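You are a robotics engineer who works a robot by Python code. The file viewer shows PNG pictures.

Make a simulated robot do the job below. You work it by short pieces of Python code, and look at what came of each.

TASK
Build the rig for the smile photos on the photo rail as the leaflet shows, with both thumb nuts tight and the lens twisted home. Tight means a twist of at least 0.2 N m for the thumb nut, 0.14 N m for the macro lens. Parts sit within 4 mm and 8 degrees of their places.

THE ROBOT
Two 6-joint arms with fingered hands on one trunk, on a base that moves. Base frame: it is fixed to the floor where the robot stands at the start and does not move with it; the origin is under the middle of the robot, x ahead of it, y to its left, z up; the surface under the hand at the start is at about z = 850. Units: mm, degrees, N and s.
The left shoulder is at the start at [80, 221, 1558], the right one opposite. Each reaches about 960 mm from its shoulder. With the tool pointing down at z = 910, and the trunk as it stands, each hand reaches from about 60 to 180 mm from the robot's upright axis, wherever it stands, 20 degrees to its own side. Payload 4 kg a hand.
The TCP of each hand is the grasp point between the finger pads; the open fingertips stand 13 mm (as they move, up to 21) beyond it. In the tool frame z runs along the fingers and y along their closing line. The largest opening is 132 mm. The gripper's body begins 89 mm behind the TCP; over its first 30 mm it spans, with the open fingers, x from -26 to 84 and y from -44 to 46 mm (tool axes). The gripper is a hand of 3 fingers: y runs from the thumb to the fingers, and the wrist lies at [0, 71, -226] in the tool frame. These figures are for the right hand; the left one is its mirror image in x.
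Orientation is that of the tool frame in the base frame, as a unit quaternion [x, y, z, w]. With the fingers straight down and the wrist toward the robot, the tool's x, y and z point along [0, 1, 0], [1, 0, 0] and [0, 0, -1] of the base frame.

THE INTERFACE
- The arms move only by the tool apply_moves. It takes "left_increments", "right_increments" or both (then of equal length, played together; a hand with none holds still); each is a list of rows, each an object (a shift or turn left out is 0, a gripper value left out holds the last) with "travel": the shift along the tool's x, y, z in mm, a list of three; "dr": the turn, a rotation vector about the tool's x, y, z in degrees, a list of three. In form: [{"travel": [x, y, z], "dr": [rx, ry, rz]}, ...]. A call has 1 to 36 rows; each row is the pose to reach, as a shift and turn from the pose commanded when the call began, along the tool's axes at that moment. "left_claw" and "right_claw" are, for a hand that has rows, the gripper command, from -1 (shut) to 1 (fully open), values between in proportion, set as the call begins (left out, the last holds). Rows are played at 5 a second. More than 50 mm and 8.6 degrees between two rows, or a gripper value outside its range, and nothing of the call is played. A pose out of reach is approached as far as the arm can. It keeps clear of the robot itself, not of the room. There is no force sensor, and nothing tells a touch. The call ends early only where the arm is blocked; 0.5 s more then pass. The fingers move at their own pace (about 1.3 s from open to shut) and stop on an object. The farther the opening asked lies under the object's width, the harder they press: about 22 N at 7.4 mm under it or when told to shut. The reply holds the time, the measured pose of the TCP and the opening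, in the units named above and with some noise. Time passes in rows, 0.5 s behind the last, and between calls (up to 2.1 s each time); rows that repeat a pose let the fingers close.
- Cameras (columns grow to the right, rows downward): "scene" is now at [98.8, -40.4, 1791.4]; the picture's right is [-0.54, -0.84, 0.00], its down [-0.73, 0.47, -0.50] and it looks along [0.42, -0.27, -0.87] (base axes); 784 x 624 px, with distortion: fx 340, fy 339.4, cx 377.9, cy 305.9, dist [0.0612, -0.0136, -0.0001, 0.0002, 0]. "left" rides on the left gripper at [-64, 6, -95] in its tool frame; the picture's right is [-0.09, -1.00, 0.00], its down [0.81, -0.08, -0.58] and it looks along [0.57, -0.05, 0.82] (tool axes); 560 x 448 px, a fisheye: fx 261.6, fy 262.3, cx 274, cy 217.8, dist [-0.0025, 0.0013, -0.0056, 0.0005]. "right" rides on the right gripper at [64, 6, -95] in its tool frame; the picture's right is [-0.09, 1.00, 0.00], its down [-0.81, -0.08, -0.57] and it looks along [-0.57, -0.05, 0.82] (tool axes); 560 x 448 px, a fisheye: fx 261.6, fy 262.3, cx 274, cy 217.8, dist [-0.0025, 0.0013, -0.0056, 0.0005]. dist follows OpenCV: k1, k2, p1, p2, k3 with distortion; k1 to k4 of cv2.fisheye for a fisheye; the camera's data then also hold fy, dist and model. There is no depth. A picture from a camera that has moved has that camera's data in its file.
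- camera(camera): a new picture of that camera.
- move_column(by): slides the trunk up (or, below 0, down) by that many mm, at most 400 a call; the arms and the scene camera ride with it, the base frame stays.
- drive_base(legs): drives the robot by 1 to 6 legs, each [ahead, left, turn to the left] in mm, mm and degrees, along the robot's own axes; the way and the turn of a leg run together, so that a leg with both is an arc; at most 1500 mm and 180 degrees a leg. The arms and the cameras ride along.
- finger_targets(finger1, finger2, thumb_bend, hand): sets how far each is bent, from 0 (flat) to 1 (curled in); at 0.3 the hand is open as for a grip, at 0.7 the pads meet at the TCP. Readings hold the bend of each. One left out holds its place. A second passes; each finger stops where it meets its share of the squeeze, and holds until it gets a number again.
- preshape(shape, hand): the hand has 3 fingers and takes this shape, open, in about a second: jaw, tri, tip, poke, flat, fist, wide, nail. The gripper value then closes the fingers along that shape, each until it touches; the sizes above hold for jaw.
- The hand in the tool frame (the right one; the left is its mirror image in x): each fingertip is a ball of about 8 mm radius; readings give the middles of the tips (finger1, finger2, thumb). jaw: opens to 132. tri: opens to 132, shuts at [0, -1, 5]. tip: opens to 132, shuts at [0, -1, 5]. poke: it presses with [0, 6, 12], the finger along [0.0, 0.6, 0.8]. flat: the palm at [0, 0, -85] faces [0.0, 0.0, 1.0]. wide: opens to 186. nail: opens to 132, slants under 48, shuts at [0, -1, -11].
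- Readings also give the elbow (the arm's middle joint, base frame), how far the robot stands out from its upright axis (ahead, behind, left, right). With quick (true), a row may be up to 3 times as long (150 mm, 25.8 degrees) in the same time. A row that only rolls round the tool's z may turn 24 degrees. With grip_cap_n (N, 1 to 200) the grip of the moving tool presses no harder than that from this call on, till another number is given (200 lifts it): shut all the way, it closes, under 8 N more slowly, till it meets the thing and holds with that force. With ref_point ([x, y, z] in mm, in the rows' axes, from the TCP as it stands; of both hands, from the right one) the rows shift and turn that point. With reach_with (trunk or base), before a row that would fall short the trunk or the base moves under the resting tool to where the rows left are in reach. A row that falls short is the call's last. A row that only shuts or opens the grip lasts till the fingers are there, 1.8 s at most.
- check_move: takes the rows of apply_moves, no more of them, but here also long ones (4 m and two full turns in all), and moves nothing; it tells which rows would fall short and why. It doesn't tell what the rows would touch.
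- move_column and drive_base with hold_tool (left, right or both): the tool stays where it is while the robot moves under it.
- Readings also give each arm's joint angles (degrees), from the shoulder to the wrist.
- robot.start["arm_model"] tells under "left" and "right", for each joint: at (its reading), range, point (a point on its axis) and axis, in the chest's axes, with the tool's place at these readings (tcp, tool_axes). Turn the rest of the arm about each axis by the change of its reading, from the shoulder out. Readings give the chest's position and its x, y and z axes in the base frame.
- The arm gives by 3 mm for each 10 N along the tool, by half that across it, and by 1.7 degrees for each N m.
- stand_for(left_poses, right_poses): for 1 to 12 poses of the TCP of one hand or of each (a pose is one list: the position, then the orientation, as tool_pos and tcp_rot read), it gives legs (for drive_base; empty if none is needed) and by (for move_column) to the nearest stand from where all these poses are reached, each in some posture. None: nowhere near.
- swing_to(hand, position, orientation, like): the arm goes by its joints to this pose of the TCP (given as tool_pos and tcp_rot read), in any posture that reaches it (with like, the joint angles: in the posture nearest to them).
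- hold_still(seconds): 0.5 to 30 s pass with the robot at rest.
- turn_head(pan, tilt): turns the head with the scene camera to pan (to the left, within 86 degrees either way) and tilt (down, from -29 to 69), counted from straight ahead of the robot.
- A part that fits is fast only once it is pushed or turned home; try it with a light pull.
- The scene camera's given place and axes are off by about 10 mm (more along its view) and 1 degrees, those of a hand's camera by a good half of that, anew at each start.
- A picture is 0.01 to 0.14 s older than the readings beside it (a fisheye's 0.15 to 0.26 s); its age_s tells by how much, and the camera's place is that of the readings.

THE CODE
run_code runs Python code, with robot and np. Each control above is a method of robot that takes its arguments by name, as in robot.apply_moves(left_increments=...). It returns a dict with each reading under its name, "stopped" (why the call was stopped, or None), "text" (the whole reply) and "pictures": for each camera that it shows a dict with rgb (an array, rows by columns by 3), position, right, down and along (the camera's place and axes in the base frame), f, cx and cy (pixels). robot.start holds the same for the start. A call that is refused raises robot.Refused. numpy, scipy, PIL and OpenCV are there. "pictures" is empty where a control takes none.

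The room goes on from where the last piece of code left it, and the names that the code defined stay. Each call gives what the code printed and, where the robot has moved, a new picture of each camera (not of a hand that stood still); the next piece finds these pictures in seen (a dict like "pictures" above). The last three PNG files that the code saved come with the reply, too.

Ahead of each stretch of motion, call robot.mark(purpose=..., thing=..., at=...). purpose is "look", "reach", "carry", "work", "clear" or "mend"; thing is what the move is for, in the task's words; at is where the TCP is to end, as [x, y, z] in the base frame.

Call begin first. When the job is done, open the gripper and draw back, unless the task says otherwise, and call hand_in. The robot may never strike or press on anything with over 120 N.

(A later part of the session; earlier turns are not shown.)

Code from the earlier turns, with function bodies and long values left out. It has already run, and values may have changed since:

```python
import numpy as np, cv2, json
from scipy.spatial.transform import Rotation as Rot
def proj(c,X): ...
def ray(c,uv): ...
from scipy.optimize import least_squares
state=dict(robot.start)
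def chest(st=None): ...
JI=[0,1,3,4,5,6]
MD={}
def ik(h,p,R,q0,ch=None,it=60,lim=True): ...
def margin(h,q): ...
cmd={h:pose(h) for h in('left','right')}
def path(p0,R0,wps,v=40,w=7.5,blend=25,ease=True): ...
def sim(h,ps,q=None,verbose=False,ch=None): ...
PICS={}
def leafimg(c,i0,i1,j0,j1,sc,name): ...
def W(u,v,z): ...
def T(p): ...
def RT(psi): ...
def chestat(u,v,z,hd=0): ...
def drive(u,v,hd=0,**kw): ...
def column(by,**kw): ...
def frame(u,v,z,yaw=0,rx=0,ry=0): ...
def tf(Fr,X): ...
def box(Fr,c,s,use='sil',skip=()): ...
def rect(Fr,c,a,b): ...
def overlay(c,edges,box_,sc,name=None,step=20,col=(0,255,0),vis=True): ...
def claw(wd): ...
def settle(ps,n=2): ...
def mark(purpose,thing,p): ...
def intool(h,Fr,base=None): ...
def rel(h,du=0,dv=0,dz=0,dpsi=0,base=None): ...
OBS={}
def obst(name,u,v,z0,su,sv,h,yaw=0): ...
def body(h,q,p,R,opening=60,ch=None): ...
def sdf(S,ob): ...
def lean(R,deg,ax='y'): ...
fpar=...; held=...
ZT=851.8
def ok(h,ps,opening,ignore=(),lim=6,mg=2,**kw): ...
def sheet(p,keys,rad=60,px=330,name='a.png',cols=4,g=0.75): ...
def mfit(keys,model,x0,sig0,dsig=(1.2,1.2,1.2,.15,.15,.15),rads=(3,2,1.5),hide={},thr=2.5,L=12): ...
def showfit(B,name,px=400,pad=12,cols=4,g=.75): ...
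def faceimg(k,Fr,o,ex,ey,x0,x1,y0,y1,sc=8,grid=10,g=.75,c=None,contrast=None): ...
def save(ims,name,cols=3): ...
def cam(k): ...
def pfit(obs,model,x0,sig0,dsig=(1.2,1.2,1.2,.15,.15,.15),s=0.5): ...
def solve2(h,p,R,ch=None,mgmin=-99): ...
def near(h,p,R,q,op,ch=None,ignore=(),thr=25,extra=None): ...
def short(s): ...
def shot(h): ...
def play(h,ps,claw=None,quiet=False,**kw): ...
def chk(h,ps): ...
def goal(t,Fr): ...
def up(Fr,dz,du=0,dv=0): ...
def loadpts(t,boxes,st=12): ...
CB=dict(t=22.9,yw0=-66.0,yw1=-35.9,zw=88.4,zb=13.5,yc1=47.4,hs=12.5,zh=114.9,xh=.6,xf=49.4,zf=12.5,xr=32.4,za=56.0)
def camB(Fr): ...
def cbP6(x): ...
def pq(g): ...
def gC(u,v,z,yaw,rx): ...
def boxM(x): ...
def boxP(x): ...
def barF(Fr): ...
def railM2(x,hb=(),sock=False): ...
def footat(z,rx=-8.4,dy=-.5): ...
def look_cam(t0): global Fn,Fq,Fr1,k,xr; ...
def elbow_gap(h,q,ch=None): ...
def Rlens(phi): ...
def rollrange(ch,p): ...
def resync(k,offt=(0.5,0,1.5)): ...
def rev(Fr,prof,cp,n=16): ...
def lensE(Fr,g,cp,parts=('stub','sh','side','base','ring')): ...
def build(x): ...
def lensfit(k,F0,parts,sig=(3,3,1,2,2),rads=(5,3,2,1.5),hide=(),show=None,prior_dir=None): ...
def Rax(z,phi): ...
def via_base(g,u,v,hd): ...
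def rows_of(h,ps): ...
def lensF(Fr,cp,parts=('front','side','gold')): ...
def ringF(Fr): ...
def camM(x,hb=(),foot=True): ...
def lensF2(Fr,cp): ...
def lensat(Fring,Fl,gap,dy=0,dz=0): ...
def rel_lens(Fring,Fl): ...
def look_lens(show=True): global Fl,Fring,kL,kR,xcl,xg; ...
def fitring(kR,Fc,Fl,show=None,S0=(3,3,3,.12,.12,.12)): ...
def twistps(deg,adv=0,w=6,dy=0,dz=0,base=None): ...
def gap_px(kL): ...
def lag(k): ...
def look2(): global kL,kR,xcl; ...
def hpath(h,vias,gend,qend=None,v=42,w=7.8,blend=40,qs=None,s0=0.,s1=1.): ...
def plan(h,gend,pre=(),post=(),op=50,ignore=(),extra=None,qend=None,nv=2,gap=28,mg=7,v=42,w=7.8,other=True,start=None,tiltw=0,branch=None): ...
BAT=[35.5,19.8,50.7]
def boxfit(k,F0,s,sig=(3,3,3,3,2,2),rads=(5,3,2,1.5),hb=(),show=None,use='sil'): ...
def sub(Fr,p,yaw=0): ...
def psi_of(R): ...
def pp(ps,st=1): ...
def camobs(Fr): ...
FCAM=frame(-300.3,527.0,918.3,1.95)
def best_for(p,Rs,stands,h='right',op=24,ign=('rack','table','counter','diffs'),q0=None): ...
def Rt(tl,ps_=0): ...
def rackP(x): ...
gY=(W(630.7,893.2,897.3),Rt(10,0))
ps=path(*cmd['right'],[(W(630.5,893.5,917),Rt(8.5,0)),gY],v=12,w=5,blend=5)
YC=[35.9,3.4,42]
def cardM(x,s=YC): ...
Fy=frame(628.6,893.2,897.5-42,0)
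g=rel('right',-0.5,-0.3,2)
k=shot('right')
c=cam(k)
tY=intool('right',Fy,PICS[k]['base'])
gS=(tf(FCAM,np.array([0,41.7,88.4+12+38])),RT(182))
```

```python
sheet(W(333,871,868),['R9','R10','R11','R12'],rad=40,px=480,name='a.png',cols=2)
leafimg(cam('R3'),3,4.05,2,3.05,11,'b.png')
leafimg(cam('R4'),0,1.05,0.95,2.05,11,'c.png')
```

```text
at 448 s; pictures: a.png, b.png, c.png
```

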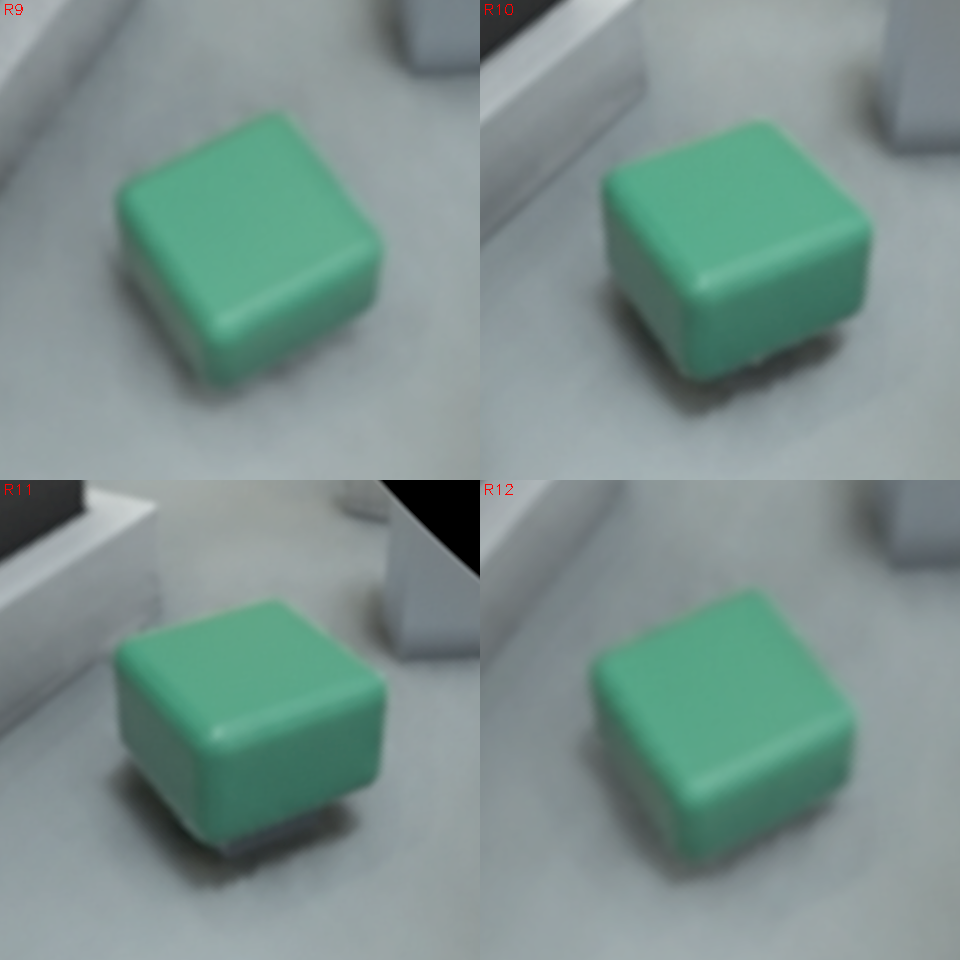

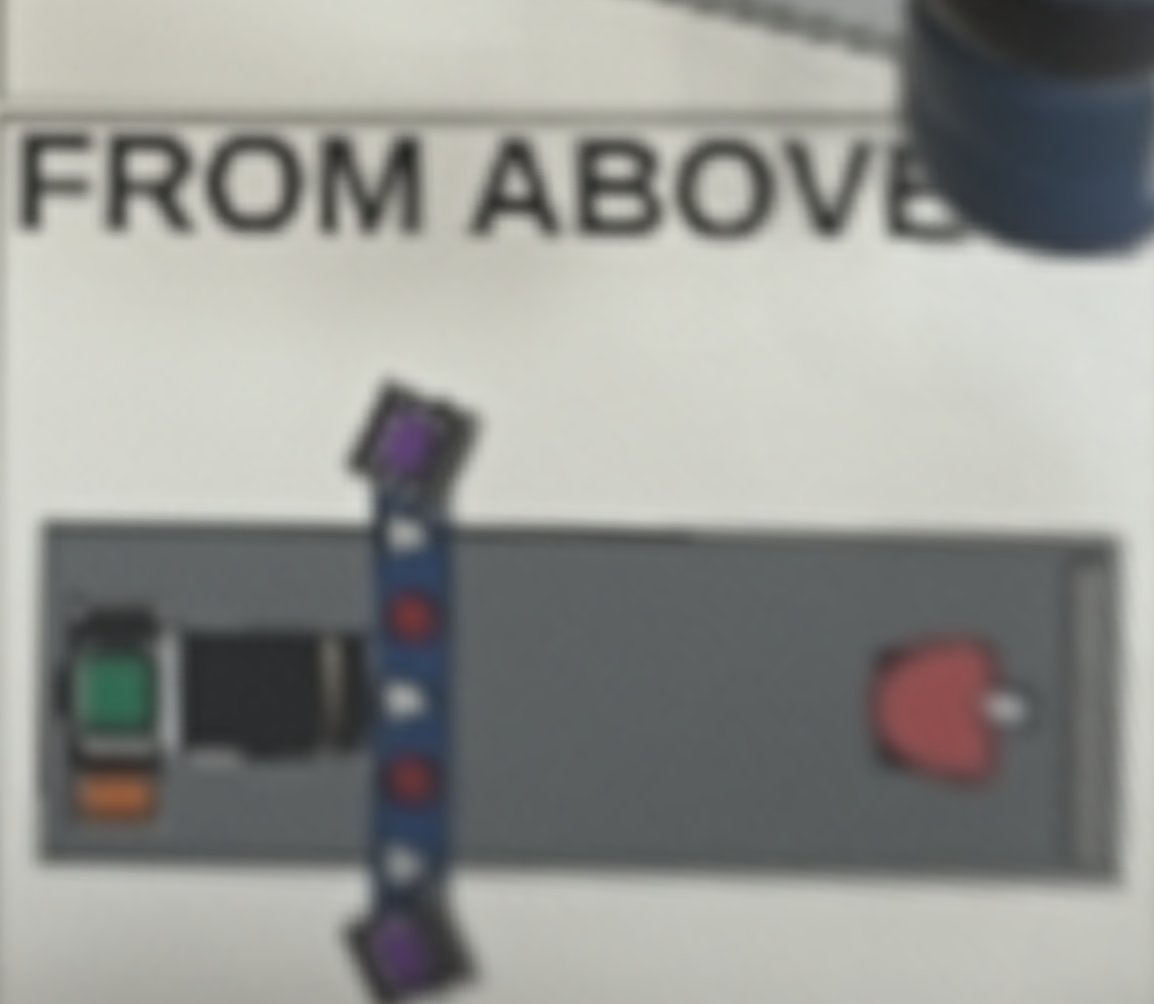

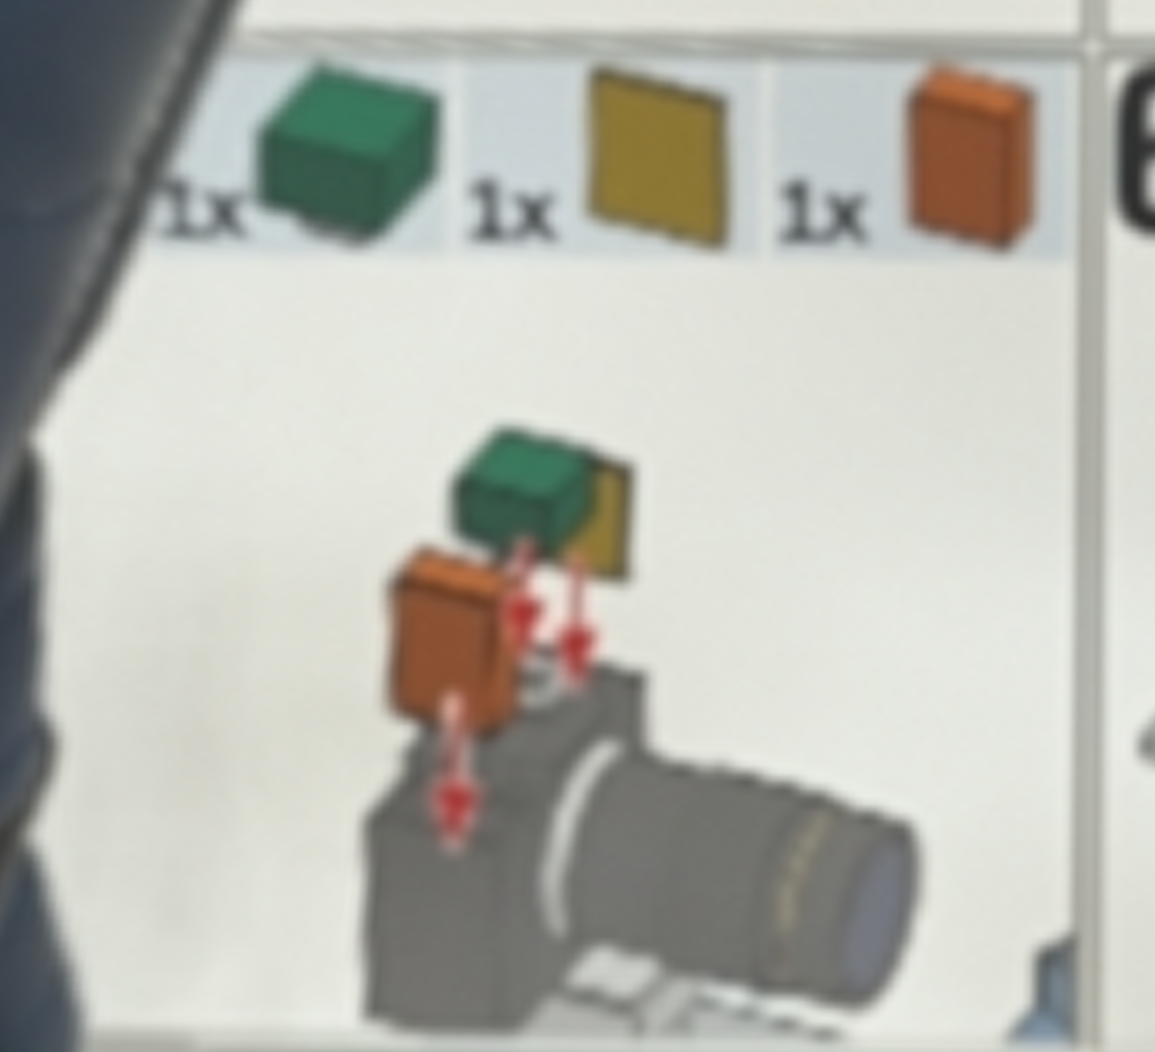

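```python
from scipy.spatial import ConvexHull
def colmask(c,test):
    im=c['rgb'].astype(float);return test(im[...,0],im[...,1],im[...,2])
def outline(c,score,p,lvl=.5,up_=4):
    """subpixel outline of the blob around p; score is an image, high inside"""
    uv=proj(c,np.array([p]))[0];S=cv2.resize(score.astype(np.float32),None,fx=up_,fy=up_,interpolation=cv2.INTER_LINEAR)
    M=(S>lvl).astype(np.uint8);n,lab=cv2.connectedComponents(M);l=lab[int(uv[1]*up_),int(uv[0]*up_)]
    cs,_=cv2.findContours((lab==l).astype(np.uint8),cv2.RETR_EXTERNAL,cv2.CHAIN_APPROX_NONE);C=max(cs,key=len)[:,0,:].astype(float)
    return (C+.5)/up_-.5
def rbox_dist(c,px_,Fr,ctr,s,r):
    """signed closest distance of pixel rays to a rounded box"""
    D=np.array([ray(c,q) for q in px_]) if not isinstance(px_,tuple) else px_[0]
    o=Fr[1].T@(c['position']-Fr[0])-ctr;D=D@Fr[1];t0=-(D@o);ts=t0[:,None]+np.linspace(-30,30,121)[None]
    P=o+ts[...,None]*D[:,None];q=np.abs(P)-(np.array(s)/2-r);d=np.linalg.norm(np.maximum(q,0),axis=2)+np.minimum(q.max(2),0)-r
    return d.min(1)
gsc=lambda c:(lambda im:(im[...,1]-im[...,0])/(im[...,1]+5))(c['rgb'].astype(float))
ks=['R9','R10','R11','R12'];RAYS={}
for k_ in ks:
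    c=cam(k_);S=gsc(c);uv=proj(c,np.array([W(333,871,875)]))[0];ins=S[int(uv[1]),int(uv[0])];o=outline(c,S,W(333,871,875),(ins+0.06)/2)[::6];RAYS[k_]=np.array([ray(c,q) for q in o]);print(k_,ins,len(o))
def res(x):
    Fr=frame(x[0],x[1],0,x[2]);o=[]
    for i,k_ in enumerate(ks):
        c=dict(cam(k_));c['position']=c['position']+x[8+3*i:11+3*i];o.append(rbox_dist(c,(RAYS[k_],),Fr,np.array([0,0,(x[5]+x[6])/2]),[x[3],x[4],x[6]-x[5]],x[7]))
    return np.r_[np.concatenate(o)/.3,x[8:]/1.0]
r=least_squares(res,np.r_[333,871,-33,34,34,860,882,3,np.zeros(12)],loss='soft_l1',diff_step=None,x_scale=1.0);print(r.x.round(1),np.median(np.abs(r.fun[:-12]))*.3)
```

```text
R9 0.5294117647058824 85
R10 0.5548387096774193 119
R11 0.5266666666666666 135
R12 0.5436241610738255 90
[327.5 866.  -31.3  29.   30.3 866.1 885.7  -1.8  -0.    0.4  -1.8   1.2  -0.3   1.3  -0.1  -0.8   1.1  -0.9   0.6  -1.2] 0.13848200880660388
at 448 s; pictures: none, as the robot has not moved
```

```python
for rr in(1.5,2.5,3.5):
    f=lambda y:res(np.r_[y[:7],rr,y[7:]])
    r=least_squares(f,np.r_[328,866,-31,32,33,864,886,np.zeros(12)],loss='soft_l1');print(rr,r.x[:7].round(1),round(r.cost,1),np.median(np.abs(r.fun[:-12]))*.3, r.x[7:].round(1))
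```

```text
1.5 [240.9 819.5 -31.9   8.4   9.  965.8 971.7] 198.2 0.06776926237415815 [ -3.8  12.4 -54.1   2.   -0.8   4.8   0.2  -0.9  26.8  -0.1   0.3 -49.9]
2.5 [257.1 828.2 -31.5  12.8  13.7 945.5 954.6] 226.8 0.09271763946434541 [ -3.1  10.3 -45.4   2.   -0.9   2.7   0.3  -1.   20.6  -0.2   0.4 -42. ]
3.5 [268.6 834.5 -31.6  16.2  17.3 933.9 945.4] 263.1 0.1224924389725266 [ -2.5   9.  -36.1   1.9  -1.    3.9   0.3  -1.3  18.9  -0.3   0.6 -33.5]
at 448 s; pictures: none, as the robot has not moved
```

```python
def rbox_px(pos,D,Fr,ctr,s,r):
    o=Fr[1].T@(pos-Fr[0])-ctr;D=D@Fr[1];t0=-(D@o);ts=t0[:,None]+np.linspace(-36,36,145)[None]
    P=o+ts[...,None]*D[:,None];q=np.abs(P)-(np.array(s)/2-r);d=np.linalg.norm(np.maximum(q,0),axis=2)+np.minimum(q.max(2),0)-r
    return (d/ts).min(1)*262
def res(x):
    Fr=frame(x[0],x[1],0,x[2]);o=[]
    for i,k_ in enumerate(ks):o.append(rbox_px(cam(k_)['position']+x[8+3*i:11+3*i],RAYS[k_],Fr,np.array([0,0,(x[5]+x[6])/2]),[x[3],x[4],x[6]-x[5]],x[7]))
    return np.r_[np.concatenate(o)/1.0,x[8:]/1.0]
CAMS={k_:cam(k_) for k_ in ks}
for rr in(1.5,2.5,3.5,4.5):
    f=lambda y:res(np.r_[y[:7],rr,y[7:]])
    r=least_squares(f,np.r_[330,868,-31,32,33,862,884,np.zeros(12)]);print(rr,r.x[:7].round(1),round(r.cost,1),np.median(np.abs(r.fun[:-12])).round(2), r.x[7:].round(1))
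```

```text
1.5 [330.3 867.5 -31.6  30.4  31.8 861.9 882.6] 122.8 0.28 [-0.1  0.3 -0.2  1.2 -0.2  0.7 -0.1 -0.7 -0.2 -1.   0.6 -0.2]
2.5 [330.4 867.6 -31.9  30.9  32.5 861.7 882.8] 131.7 0.31 [-0.1  0.4 -0.1  1.2 -0.2  0.6 -0.1 -0.9 -0.4 -1.   0.7 -0.1]
3.5 [331.1 867.9 -32.   31.5  33.2 860.4 882.3] 138.2 0.32 [-0.1  0.3  0.2  1.2 -0.1  0.5 -0.1 -0.9 -0.8 -1.   0.7  0.1]
4.5 [330.8 867.7 -32.1  31.9  33.8 860.5 883. ] 147.2 0.32 [-0.1  0.4  0.2  1.2 -0.2  0.5 -0.1 -1.1 -0.7 -1.   0.8  0.1]
at 448 s; pictures: none, as the robot has not moved
```

```python
obst('green',330.6,867.7,ZT+9.5,31,32.7,21.5,-32)
import time
def search(h,p,psis,leans,stands,op,ign,top_=10,zero=False):
    out=[];t0=time.time()
    for st in stands:
        ch=chestat(*st)
        for ps_ in psis:
            q0=None
            for lx,ly in leans:
                R=lean(lean(RT(ps_),lx,'x'),ly,'y')
                if q0 is None:
                    s=[q for q in solve2(h,p,R,ch) if q[5]<0 and margin(h,q)>1]
                    if not s:continue
                    q=s[0]
                else:
                    q,e=ik(h,p,R,q0,ch,it=40)
                    if e>.5:continue
                q0=q;m=margin(h,q);n=near(h,p,R,q,op,ch,ignore=ign,thr=50);c=min(n.values()) if n else 50
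                out.append((round(float(min(c,m*4,(q[3]-14)*3))),st,ps_,(lx,ly),short([q]),round(m),n))
    out=sorted(out,key=lambda a:-a[0]);print(round(time.time()-t0),'s')
    for x in out[:top_]:print(x)
    return out
o=search('right',W(330.6,867.7,877),[58,-32],[(0,0),(0,10),(0,20),(0,-10),(0,-20),(8,0),(-8,0)],[(u,255,z,0) for u in(40,80,120) for z in(1490,1520,1540)],50,('table','green'))
```

```text
6 s
(7, (80, 255, 1540, 0), 58, (0, 0), [[-3, 42, 21, -32, -89, -47]], 19, {'leaflet/arm': 7, 'backdrop/arm': 20, 'backdrop/hand': 26, 'backdrop/fin': 11, 'bdholder/fin': 11, 'post3/fin': 14})
(6, (40, 255, 1540, 0), 58, (0, 0), [[1, 42, 22, -33, -88, -50]], 20, {'leaflet/arm': 6, 'backdrop/arm': 20, 'backdrop/hand': 26, 'backdrop/fin': 11, 'bdholder/fin': 11, 'post3/fin': 14})
(2, (40, 255, 1540, 0), -32, (-8, 0), [[9, 40, 26, 12, -96, 21]], 19, {'leaflet/arm': 5, 'backdrop/arm': 33, 'backdrop/hand': 16, 'backdrop/fin': 2, 'bdholder/fin': 7, 'post3/fin': 33})
(1, (80, 255, 1540, 0), -32, (-8, 0), [[5, 38, 30, 14, -98, 25]], 17, {'leaflet/arm': 1, 'backdrop/arm': 33, 'backdrop/hand': 16, 'backdrop/fin': 2, 'bdholder/fin': 7, 'post3/fin': 33})
(-1, (40, 255, 1490, 0), 58, (0, 10), [[3, 47, 20, -30, -96, -60]], 18, {'wallB/arm': 24, 'leaflet/arm': 4, 'backdrop/arm': -1, 'backdrop/hand': 10, 'post3/hand': 45, 'backdrop/fin': 5, 'bdholder/fin': 9, 'post3/fin': 7})
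(-1, (80, 255, 1490, 0), 58, (0, 10), [[-1, 47, 21, -28, -98, -57]], 17, {'wallB/arm': 23, 'leaflet/arm': 2, 'backdrop/arm': -1, 'backdrop/hand': 10, 'post3/hand': 45, 'backdrop/fin': 5, 'bdholder/fin': 9, 'post3/fin': 7})
(-1, (120, 255, 1490, 0), 58, (0, 10), [[-5, 49, 17, -26, -98, -53]], 15, {'wallB/arm': 22, 'leaflet/arm': 8, 'backdrop/arm': -1, 'backdrop/hand': 10, 'post3/hand': 45, 'backdrop/fin': 5, 'bdholder/fin': 9, 'post3/fin': 7})
(-1, (120, 255, 1540, 0), -32, (-8, 0), [[1, 37, 32, 16, -97, 29]], 18, {'leaflet/arm': -1, 'backdrop/arm': 33, 'backdrop/hand': 16, 'backdrop/fin': 2, 'bdholder/fin': 7, 'post3/fin': 33})
(-5, (80, 255, 1520, 0), -32, (0, 10), [[10, 42, 24, 22, -102, 16]], 13, {'leaflet/arm': -5, 'backdrop/arm': 26, 'backdrop/hand': 14, 'post3/hand': 44, 'backdrop/fin': 1, 'bdholder/fin': 5, 'post3/fin': 28})
(-6, (40, 255, 1490, 0), -32, (0, 0), [[10, 45, 26, 15, -108, 22]], 7, {'wallB/arm': 33, 'leaflet/arm': -6, 'backdrop/arm': 16, 'backdrop/hand': 4, 'backdrop/fin': -3, 'bdholder/fin': 3, 'post3/fin': 33})
at 448 s; pictures: none, as the robot has not moved
```

```python
o=search('left',W(330.6,867.7,877),[58,-32,148,238],[(0,0),(0,10),(0,-10),(0,20),(0,-20),(8,0),(-8,0)],[(u,258,z,0) for u in(120,200,283) for z in(1440,1480,1520)],48,('table','green'),top_=16)
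```

```text
17 s
(5, (120, 258, 1440, 0), 58, (0, -20), [[-33, 39, 43, 43, -68, 72]], 41, {'leaflet/arm': 5, 'backdrop/hand': 18, 'backdrop/fin': 23, 'bdholder/fin': 15, 'post3/fin': 24})
(2, (120, 258, 1480, 0), 58, (0, -20), [[-33, 45, 25, 48, -60, 63]], 23, {'leaflet/arm': 2, 'backdrop/hand': 18, 'backdrop/fin': 23, 'bdholder/fin': 15, 'post3/fin': 24})
(-2, (200, 258, 1440, 0), 58, (0, -20), [[-27, 29, 59, 43, -78, 72]], 37, {'leaflet/arm': -2, 'backdrop/hand': 18, 'backdrop/fin': 23, 'bdholder/fin': 15, 'post3/fin': 24})
(-4, (200, 258, 1480, 0), 58, (0, -20), [[-27, 31, 49, 44, -72, 66]], 43, {'leaflet/arm': -4, 'backdrop/hand': 18, 'backdrop/fin': 23, 'bdholder/fin': 15, 'post3/fin': 24})
(-5, (200, 258, 1520, 0), 148, (0, 20), [[-26, 38, 30, 37, -34, 157]], 15, {'leaflet/arm': -3, 'backdrop/arm': -3, 'backdrop/hand': -2, 'backdrop/fin': -5, 'bdholder/fin': 6, 'post3/fin': 43})
(-6, (200, 258, 1520, 0), 58, (0, -20), [[-27, 36, 35, 47, -65, 58]], 33, {'leaflet/arm': -6, 'backdrop/hand': 18, 'backdrop/fin': 23, 'bdholder/fin': 15, 'post3/fin': 24})
(-7, (200, 258, 1440, 0), 58, (0, -10), [[-27, 38, 47, 41, -82, 76]], 33, {'leaflet/arm': -7, 'backdrop/arm': 40, 'backdrop/hand': 1, 'backdrop/fin': 18, 'bdholder/fin': 14, 'post3/fin': 21})
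(-7, (200, 258, 1480, 0), 58, (0, -10), [[-27, 41, 33, 43, -74, 69]], 31, {'leaflet/arm': -7, 'backdrop/arm': 40, 'backdrop/hand': 1, 'backdrop/fin': 18, 'bdholder/fin': 14, 'post3/fin': 21})
(-7, (283, 258, 1440, 0), 148, (0, 20), [[-18, 25, 67, 29, -57, 165]], 7, {'leaflet/arm': -7, 'backdrop/arm': -3, 'backdrop/hand': -2, 'backdrop/fin': -5, 'bdholder/fin': 6, 'post3/fin': 43})
(-9, (283, 258, 1480, 0), 148, (0, 20), [[-18, 26, 58, 32, -51, 160]], 12, {'leaflet/arm': -9, 'backdrop/arm': -3, 'backdrop/hand': -2, 'backdrop/fin': -5, 'bdholder/fin': 6, 'post3/fin': 43})
(-11, (283, 258, 1440, 0), 58, (0, -20), [[-18, 23, 69, 44, -86, 68]], 29, {'leaflet/arm': -11, 'backdrop/hand': 18, 'backdrop/fin': 23, 'bdholder/fin': 15, 'post3/fin': 24})
(-12, (283, 258, 1520, 0), 148, (0, 20), [[-18, 29, 47, 36, -44, 154]], 18, {'leaflet/arm': -12, 'backdrop/arm': -3, 'backdrop/hand': -2, 'backdrop/fin': -5, 'bdholder/fin': 6, 'post3/fin': 43})
(-12, (283, 258, 1520, 0), 238, (-8, 0), [[-31, 45, 20, -34, -69, -78]], 18, {'leaflet/arm': -12, 'backdrop/arm': 12, 'backdrop/hand': 18, 'backdrop/fin': 18, 'bdholder/fin': 19, 'post3/fin': 7})
(-13, (283, 258, 1480, 0), 58, (0, -20), [[-18, 24, 61, 44, -81, 63]], 34, {'leaflet/arm': -13, 'backdrop/hand': 18, 'backdrop/fin': 23, 'bdholder/fin': 15, 'post3/fin': 24})
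(-14, (283, 258, 1520, 0), 58, (0, -20), [[-18, 27, 50, 45, -75, 57]], 40, {'leaflet/arm': -14, 'backdrop/hand': 18, 'backdrop/fin': 23, 'bdholder/fin': 15, 'post3/fin': 24})
(-15, (200, 258, 1440, 0), 58, (0, 0), [[-27, 54, 16, 41, -78, 73]], 14, {'leaflet/arm': 0, 'backdrop/arm': 20, 'backdrop/hand': -15, 'backdrop/fin': 11, 'bdholder/fin': 11, 'post3/fin': 14})
at 448 s; pictures: none, as the robot has not moved
```

```python
from scipy.optimize import minimize
def score(h,p,R,ch,q0,op,ign,wf=1.5,emin=17):
    q,e=ik(h,p,R,q0,ch,it=30);A,H,Fi=body(h,q,p,R,op,ch);c=[]
    for k_,ob in OBS.items():
        if k_ in ign or np.linalg.norm(ob[0][0]-p)>700+ob[1].max():continue
        c+=[sdf(A,ob).min(),sdf(H,ob).min(),sdf(Fi,ob).min()*wf+6]
    return min(min(c),margin(h,q)*5,(q[3]-emin)*6+20)-e*5,q
def optstand(h,p,ps_,x0,op,ign,bounds,n=300):
    R=lean(lean(RT(ps_),x0[4],'x'),x0[5],'y');s=[q for q in solve2(h,p,R,chestat(*x0[:4])) if q[5]<0]
    if not s:print('no start');return
    q0=s[0];lo,hi=np.array(bounds,float).T
    def f(x):
        xc=np.clip(x,lo,hi);return -score(h,p,lean(lean(RT(ps_),xc[4],'x'),xc[5],'y'),chestat(*xc[:4]),q0,op,ign)[0]+np.abs(x-xc).sum()
    sx=np.array([25,-12,12,6,3,5.]);r=minimize(f,x0,method='Nelder-Mead',options=dict(maxfev=n,initial_simplex=np.vstack([x0,x0+np.diag(sx)])))
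    x=np.clip(r.x,lo,hi);R=lean(lean(RT(ps_),x[4],'x'),x[5],'y');ch=chestat(*x[:4]);s_,q=score(h,p,R,ch,q0,op,ign);print(h,ps_,x.round(0),round(s_,1),short([q]),near(h,p,R,q,op,ch,ignore=ign,thr=40))
pG=W(330.6,867.7,879)
t0=time.time()
optstand('right',pG,58,np.array([80,255,1535,0,0,0.]),46,('table','green'),[(20,400),(150,260),(1400,1586),(0,0),(-10,10),(-25,25)])
optstand('right',pG,58,np.array([100,240,1560,10,0,0.]),46,('table','green'),[(60,300),(150,260),(1400,1586),(-20,20),(-10,10),(-25,25)])
optstand('right',pG,-32,np.array([80,255,1535,0,-8,0.]),46,('table','green'),[(20,400),(150,260),(1400,1586),(0,0),(-15,15),(-25,25)])
optstand('left',pG,58,np.array([120,255,1440,0,0,-20.]),46,('table','green'),[(20,400),(150,260),(1350,1586),(0,0),(-10,10),(-35,25)])
print(time.time()-t0)
```

```text
right 58 [  88.  260. 1548.    0.    1.   -1.] 14.7 [[-5, 44, 16, -32, -88, -44]] {'leaflet/arm': 15, 'backdrop/arm': 20, 'backdrop/hand': 26, 'backdrop/fin': 11, 'bdholder/fin': 12, 'post3/fin': 15}
right 58 [ 103.  255. 1586.    7.   -4.    2.] 22.5 [[4, 40, 17, -28, -82, -46]] {'leaflet/arm': 23, 'backdrop/arm': 23, 'backdrop/hand': 27, 'backdrop/fin': 12, 'bdholder/fin': 15, 'post3/fin': 11}
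right -32 [  70.  255. 1586.    0.  -15.   -2.] 16.7 [[4, 41, 16, 10, -81, 25]] {'leaflet/arm': 17, 'backdrop/hand': 24, 'backdrop/fin': 7, 'bdholder/fin': 12, 'post3/fin': 33}
left 58 [  65.  241. 1450.    0.   10.  -32.] 27.0 [[-34, 48, 19, 67, -53, 46]] {'leaflet/arm': 27, 'backdrop/hand': 27, 'backdrop/fin': 25, 'bdholder/fin': 16, 'post3/fin': 26}
4.493398189544678
at 448 s; pictures: none, as the robot has not moved
```

```python
def optany(h,p,Rf,ch,q0,op,ign):return score(h,p,Rf,ch,np.array(q0,float),op,ign)
for hd in(6,9,12,15):
  for bu in(70,100,130):
    best=None
    for bv in(235,240,245,250,255):
      for lx in(0,-2,-4):
        ch=chestat(bu,bv,1584,hd);s_,q=score('right',pG,lean(RT(58),lx,'x'),ch,np.array([4,40,0,20,-28,-82,-46.]),46,('table','green'))
        if best is None or s_>best[0]:best=(round(s_,1),bv,lx,int(q[3]))
    ch=chestat(bu,best[1],1584,hd);o=[]
    for p,R in((gS[0]+W(0,0,-24),gS[1]),(W(-300,527,1048),RT(182)),(W(-300,569,1100),RT(182))):
        q,e=ik('right',p,R,np.array([-70,30,0,78,-36,-94,-117.]),ch,it=80);o.append((round(e,1),round(margin('right',q)),q[[0,1,3]].round().tolist()))
    print(hd,bu,best,o)
print(MD['right'].keys(),MD['right'].get('rng'))
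```

```text
6 70 (np.float64(15.0), 255, -4, 22) [(np.float64(0.0), 36, [-71.0, 37.0, 50.0]), (np.float64(0.0), 31, [-74.0, 35.0, 58.0]), (np.float64(0.0), 27, [-70.0, 36.0, 63.0])]
6 100 (np.float64(16.2), 255, -4, 21) [(np.float64(0.0), 33, [-71.0, 46.0, 35.0]), (np.float64(0.0), 32, [-75.0, 42.0, 45.0]), (np.float64(0.0), 31, [-71.0, 42.0, 52.0])]
6 130 (np.float64(13.2), 255, -4, 15) [(np.float64(14.6), 0, [-72.0, 63.0, 2.0]), (np.float64(0.0), 21, [-75.0, 53.0, 23.0]), (np.float64(0.0), 35, [-72.0, 51.0, 37.0])]
9 70 (np.float64(19.1), 255, 0, 19) [(np.float64(0.0), 35, [-68.0, 35.0, 54.0]), (np.float64(0.0), 29, [-72.0, 33.0, 60.0]), (np.float64(0.0), 26, [-68.0, 35.0, 66.0])]
9 100 (np.float64(20.2), 255, 0, 17) [(np.float64(0.0), 38, [-69.0, 43.0, 40.0]), (np.float64(0.0), 33, [-73.0, 40.0, 49.0]), (np.float64(0.0), 29, [-69.0, 41.0, 56.0])]
9 130 (np.float64(17.6), 245, -4, 19) [(np.float64(7.7), 0, [-69.0, 66.0, 2.0]), (np.float64(0.0), 28, [-72.0, 50.0, 30.0]), (np.float64(0.0), 34, [-69.0, 49.0, 41.0])]
12 70 (np.float64(18.0), 245, 0, 21) [(np.float64(0.0), 34, [-65.0, 34.0, 56.0]), (np.float64(0.0), 28, [-69.0, 32.0, 62.0]), (np.float64(0.0), 25, [-65.0, 34.0, 68.0])]
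12 100 (np.float64(19.4), 245, 0, 19) [(np.float64(0.0), 38, [-66.0, 41.0, 43.0]), (np.float64(0.0), 32, [-70.0, 38.0, 51.0]), (np.float64(0.0), 28, [-66.0, 39.0, 58.0])]
12 130 (np.float64(19.3), 240, -2, 18) [(np.float64(0.1), 10, [-66.0, 57.0, 12.0]), (np.float64(0.0), 33, [-70.0, 47.0, 35.0]), (np.float64(0.0), 33, [-66.0, 47.0, 45.0])]
15 70 (np.float64(17.7), 235, 0, 21) [(np.float64(0.0), 33, [-62.0, 33.0, 59.0]), (np.float64(0.0), 28, [-66.0, 31.0, 65.0]), (np.float64(0.0), 25, [-62.0, 32.0, 70.0])]
15 100 (np.float64(18.1), 235, 0, 20) [(np.float64(0.0), 37, [-63.0, 39.0, 47.0]), (np.float64(0.0), 31, [-67.0, 37.0, 54.0]), (np.float64(0.0), 27, [-63.0, 38.0, 61.0])]
15 130 (np.float64(16.4), 235, 0, 16) [(np.float64(0.0), 26, [-63.0, 50.0, 28.0]), (np.float64(0.0), 35, [-67.0, 44.0, 40.0]), (np.float64(0.0), 31, [-63.0, 45.0, 49.0])]
dict_keys(['at', 'ax', 'pt', 'tcp', 'R', 'rng']) [[-107.  107.]
 [ -66.  124.]
 [   0.    0.]
 [   2.  147.]
 [-164.  164.]
 [-115.  115.]
 [-172.  172.]]
at 448 s; pictures: none, as the robot has not moved
```

```python
print(state['trunk travel left (down, up)'])
mark('carry','yellow memory card',gS[0])
column(62)
k=shot('right');print(T(PICS[k]['base'][0]),state['right_fingertips'])
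c=cam(k);overlay(c,box(held(k,tY),[0,0,21],YC,'all'),(220,120,340,260),7,'a.png',step=10,vis=False);
```

```text
[-774.0, 66.0]
left t 449.2 pos [ 324.9 -424.6 1128.2] d_cmd [-0.21 -0.88 -3.54] rot_err [-0.   -0.04  0.09] w 65.5 stopped None q [  -0.1  -39.3    0.   113.4   65.7  -84.1 -105. ]
right t 449.2 pos [ 644.3 -881.5  957.1] d_cmd [ 0.59  1.71 -4.2 ] rot_err [ 0.04  0.12 -0.18] w 0.0 stopped None q [  12.1   44.2    0.    26.8   -6.1 -100.4  -11.5]
chest [155.5, -350.1, 1583.8] [-836.0, 4.0]
R166
[628.78 892.77 957.59] [[12.2, 8.4, 6.1], [-12.4, 8.2, 5.1], [-0.4, -7.2, 4.4]]
at 449 s; pictures: scene, right, left, a.png
```

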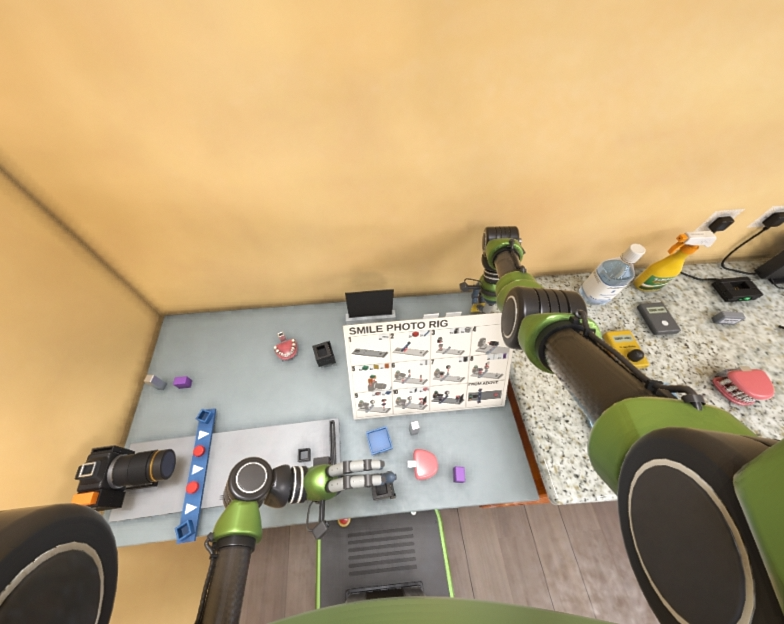

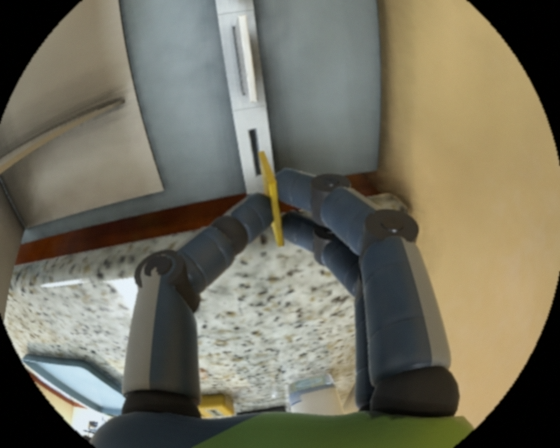

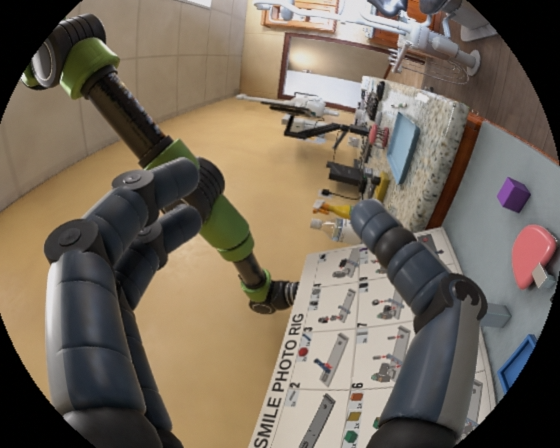

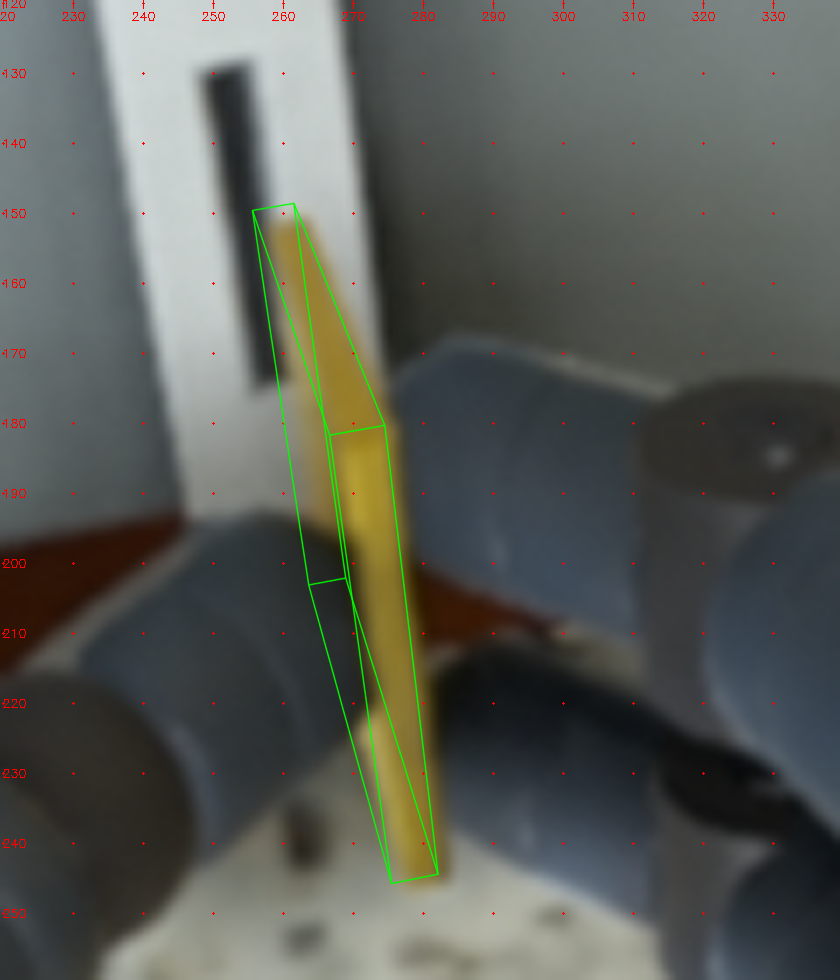

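```python
def cardP(x):
    Fr=(FH[0]+FH[1]@x[:3],FH[1]@Rot.from_rotvec(np.radians(x[3:6])).as_matrix());w,t,h=x[6:9]
    return {a+b+c_:tf(Fr,np.array([sx*w/2,sy*t/2,42-h+sz*h])) for a,sx in(('l',-1),('r',1)) for b,sy in(('n',-1),('f',1)) for c_,sz in(('b',0),('t',1))}
FH=held(k,tY)
x,_=pfit({k:dict(lnb=(257.8,151.7),lfb=(263.8,150.7),lnt=(268,181.7),lft=(275.7,180.3),rnt=(276.6,246.3),rft=(284,245))},cardP,[0,0,0,0,0,0,35.9,3.3,42],[.7,1,.7,3,.7,2,.3,.4,4],dsig=())
YC=[35.9,3.3,float(x[8])]
Fy2=sub((FH[0]+FH[1]@x[:3],FH[1]@Rot.from_rotvec(np.radians(x[3:6])).as_matrix()),[0,0,42-YC[2]]);tY=intool('right',Fy2,PICS[k]['base']);print(tY[0],fpar(Fy2));exY=loadpts(tY,[([0,0,YC[2]/2],YC)])
OBS.pop('yellow')
gS=goal(tY,sub(FCAM,[0,41.7,88.4+12],180));print(T(gS[0]),psi_of(gS[1]),T(gS[1][:,2]))
gv_=via_base(up(gS,50),90,250,10);print(T(gv_[0]),psi_of(gv_[1]))
wps=[(W(620,893,1030),Rt(6,36)),(W(590,890,1140),Rt(4,78)),(W(330,845,1215),Rt(8,122)),(W(110,780,1190),Rt(-6,152)),gv_]
ps=path(*cmd['right'],wps,v=42,w=7.8,blend=70)
pp(ps,3);print(ok('right',ps,3,thr=45,extra=exY))
(m,e),qs=sim('right',ps);print([round(margin('right',q)) for q in qs]);print([q.round().astype(int)[JI].tolist() for q in qs[::3]])
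```

```text
R166 {'lnb': 0.1, 'lfb': 0.0, 'lnt': 0.1, 'lft': 0.2, 'rnt': 0.3, 'rft': 0.5}
x [ 0.2  0.9  0.4  0.4 -0.2  0.2 36.   3.4 38.7]
sd [0.5 0.3 0.6 0.4 0.5 0.4 0.3 0.2 1.2]
[ 0.08 -5.3  36.44] [628.72 893.8  920.78   0.19   0.39  -0.2 ]
[-301.92  569.46 1055.51] -178.4 [ 0.01 -0.16 -0.99]
[ -46.54  642.37 1105.51] 171.4
0 [629. 893. 966.] [-0.    0.17 -0.99] 2.6
3 [ 623.  893. 1010.] [-0.    0.13 -0.99] 25.3
6 [ 611.  892. 1063.] [-0.    0.09 -1.  ] 48.5
9 [ 591.  890. 1122.] [-0.    0.07 -1.  ] 71.7
12 [ 503.  875. 1165.] [ 0.01  0.09 -1.  ] 92.6
15 [ 384.  854. 1199.] [ 0.    0.13 -0.99] 112.6
18 [ 265.  826. 1208.] [-0.01  0.07 -1.  ] 130.8
21 [ 146.  789. 1193.] [-0.01 -0.07 -1.  ] 147.2
24 [  48.  726. 1157.] [-0.01 -0.13 -0.99] 159.6
27 [ -37.  651. 1111.] [-0.02 -0.16 -0.99] 170.2
right rows 29 margin 2.4 err 0.0 near {('wallB', 'arm'): (35, 2), ('counter', 'fin'): (26, 0), ('counter', 'load'): (12, 0), ('diff2', 'load'): (31, 0)} qend [ -64.   41.    0.   57.  -29.  -89. -110.]
True
[14, 10, 7, 5, 3, 3, 2, 3, 3, 4, 5, 5, 5, 5, 6, 6, 7, 7, 7, 8, 8, 10, 11, 13, 16, 18, 22, 25, 26]
[[12, 45, 27, -8, -101, -14], [9, 39, 45, -21, -110, -36], [6, 34, 62, -34, -113, -61], [2, 31, 77, -41, -111, -86], [-8, 26, 91, -44, -110, -101], [-22, 25, 98, -46, -109, -110], [-34, 28, 95, -44, -108, -116], [-44, 35, 82, -37, -105, -118], [-53, 37, 72, -32, -99, -115], [-63, 40, 60, -29, -90, -110]]
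at 449 s; pictures: none, as the robot has not moved
```

```python
wps=[(W(618,893,1030),Rt(11,38)),(W(585,890,1140),Rt(9,80)),(W(330,840,1212),Rt(8,122)),(W(110,770,1185),Rt(-6,152)),gv_]
ps=path(*cmd['right'],wps,v=42,w=7.8,blend=70)
good=ok('right',ps,3,thr=45,extra=exY,mg=4);print(good)
if good and chk('right',ps).startswith('every row'):
    play('right',settle(ps,0))
    drive(90,250,10)
    k=shot('right');resync(k);kl=shot('left');resync(kl)
    print(T(chest()[0]),T(PICS[k]['base'][0]),psi_of(PICS[k]['base'][1]))
```

```text
right rows 29 margin 4.8 err 0.0 near {('wallB', 'arm'): (39, 0), ('counter', 'fin'): (26, 0), ('counter', 'load'): (13, 0), ('diff2', 'load'): (31, 0), ('leaflet', 'arm'): (43, 1), ('leaflet', 'hand'): (36, 5)} qend [ -64.   41.    0.   57.  -29.  -89. -110.]
True
every row is in reach
right fingertips at the last pose, as now bent (base frame): [[611.0, -167.0, 1098.0], [622.0, -145.0, 1098.0], [630.0, -163.0, 1097.0]]
right t 456.3 pos [ 625.2 -158.7 1101.1] d_cmd [ 1.82  3.17 -4.41] rot_err [-0.12  0.02  0.07] w 0.0 stopped None q [ -63.8   41.3    0.    56.5  -29.1  -88.1 -109.4]
ok [206.4, -164.4, -8.3] [ 89.55 248.21   0.  ]
left t 458.9 pos [ 387.9 -208.7 1128.6] d_cmd [ 0.16 -3.85 -3.14] rot_err [-0.08 -0.02 -0.46] w 65.5 stopped None q [  -0.5  -39.3    0.   113.4   65.8  -83.8 -104.7]
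right t 458.9 pos [ 637.3  102.2 1102.1] d_cmd [ 4.54 -5.2  -3.41] rot_err [-0.03 -0.08 -0.33] w 0.0 stopped None q [ -63.7   41.2    0.    56.7  -29.   -88.  -109.4]
R167
L168
[  88.89  247.67 1584.  ] [-302.54  571.09 1101.63] -178.3
at 459 s; pictures: scene, right, left
```

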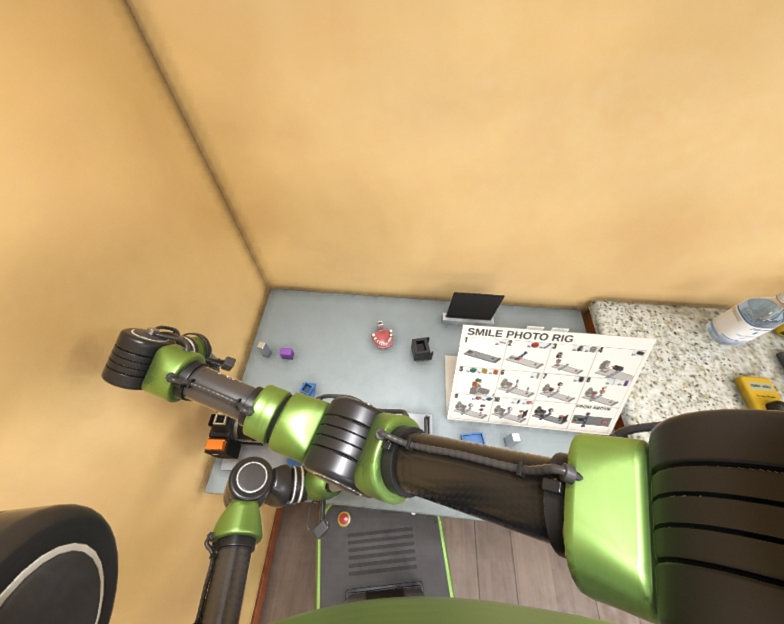

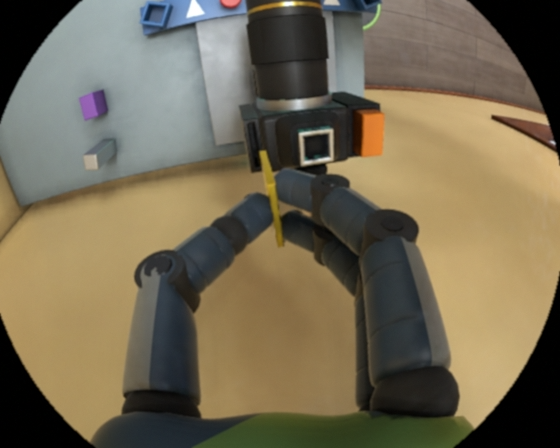

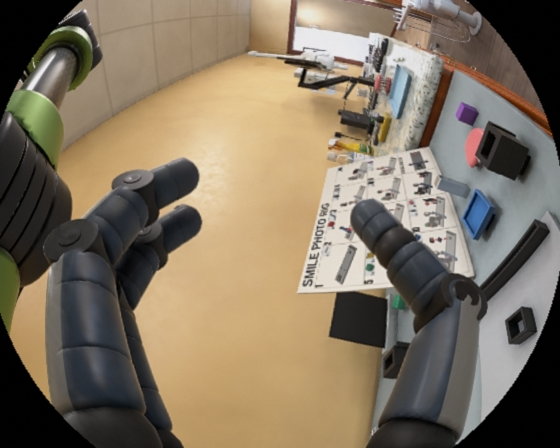

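```python
k='R167'
x,B=mfit([k],camM,fpar(FCAM),[4,4,3,1.5,1,1],dsig=(),rads=(5,3,2,1.5));showfit(B,'a.png',900,g=.5)
FC=frame(*x)
save([faceimg(k,FC,[0,0,88.4],[0,-1,0],[1,0,0],-55,-25,-30,30,sc=14,grid=5,g=.45)],'b.png')
```

```text
n,med px [(59, 0.16)]
x [-298.02  527.87  919.9     3.11   -0.62   -1.01]
sd [0.62 1.04 1.08 0.37 0.39 0.33]
at 459 s; pictures: a.png, b.png
```

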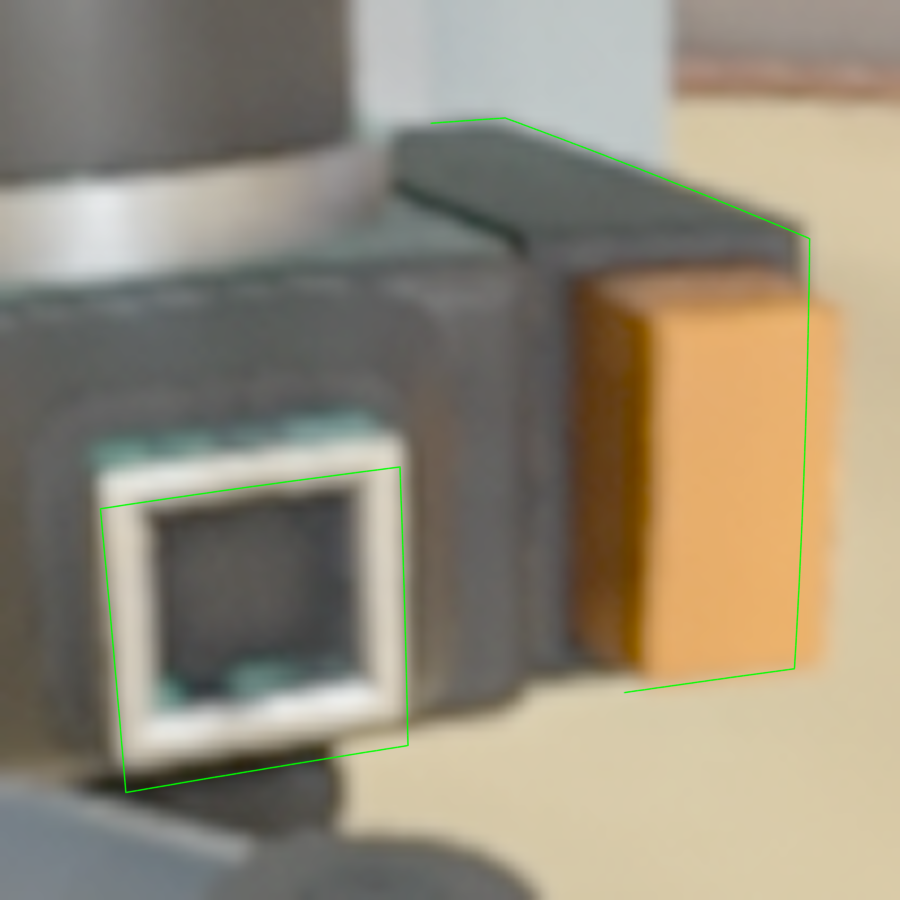

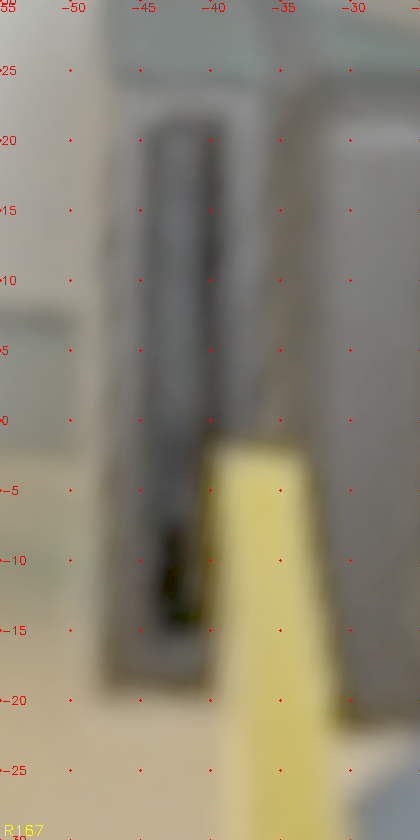

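```python
def camM3(x,hb=(),slot=True,bat=True):
    Fr=frame(*x);Bx=camB(Fr);E=rect(Fr,[CB['xh'],0,CB['zh']],25,25)
    if slot:E+=[e for e in box(*Bx[2],'sil') if (Fr[1].T@((e[0]+e[1])/2-Fr[0]))[1]>37]
    Bb=(Fr,[0,-51,104.1-25.35],BAT)
    if bat:E+=rect(Fr,[0,-51,104.1],35.5,19.8)
    E+=[e for e in box(*Bx[0],'sil') if (Fr[1].T@((e[0]+e[1])/2-Fr[0]))[1]<-37]
    return E,Bx+[Bb]+list(hb)
hb=[(held(k,tY),[0,0,YC[2]/2],np.array(YC)+[2,3,2])]
x,B=mfit([k],lambda x:camM3(x,hb),fpar(FC)+[3,0,0,-1,0,0],[4,4,3,1.5,1,1],dsig=(),rads=(3,2,1.5));showfit(B,'a.png',1000,g=.5)
FC=frame(*x)
save([faceimg(k,FC,[0,0,88.4],[0,-1,0],[1,0,0],-55,-25,-30,30,sc=14,grid=5,g=.45)],'b.png')
```

```text
n,med px [(135, 0.21)]
x [-298.74  528.32  919.01    2.87   -0.24    0.57]
sd [0.22 0.17 0.27 0.12 0.1  0.12]
at 459 s; pictures: a.png, b.png
```

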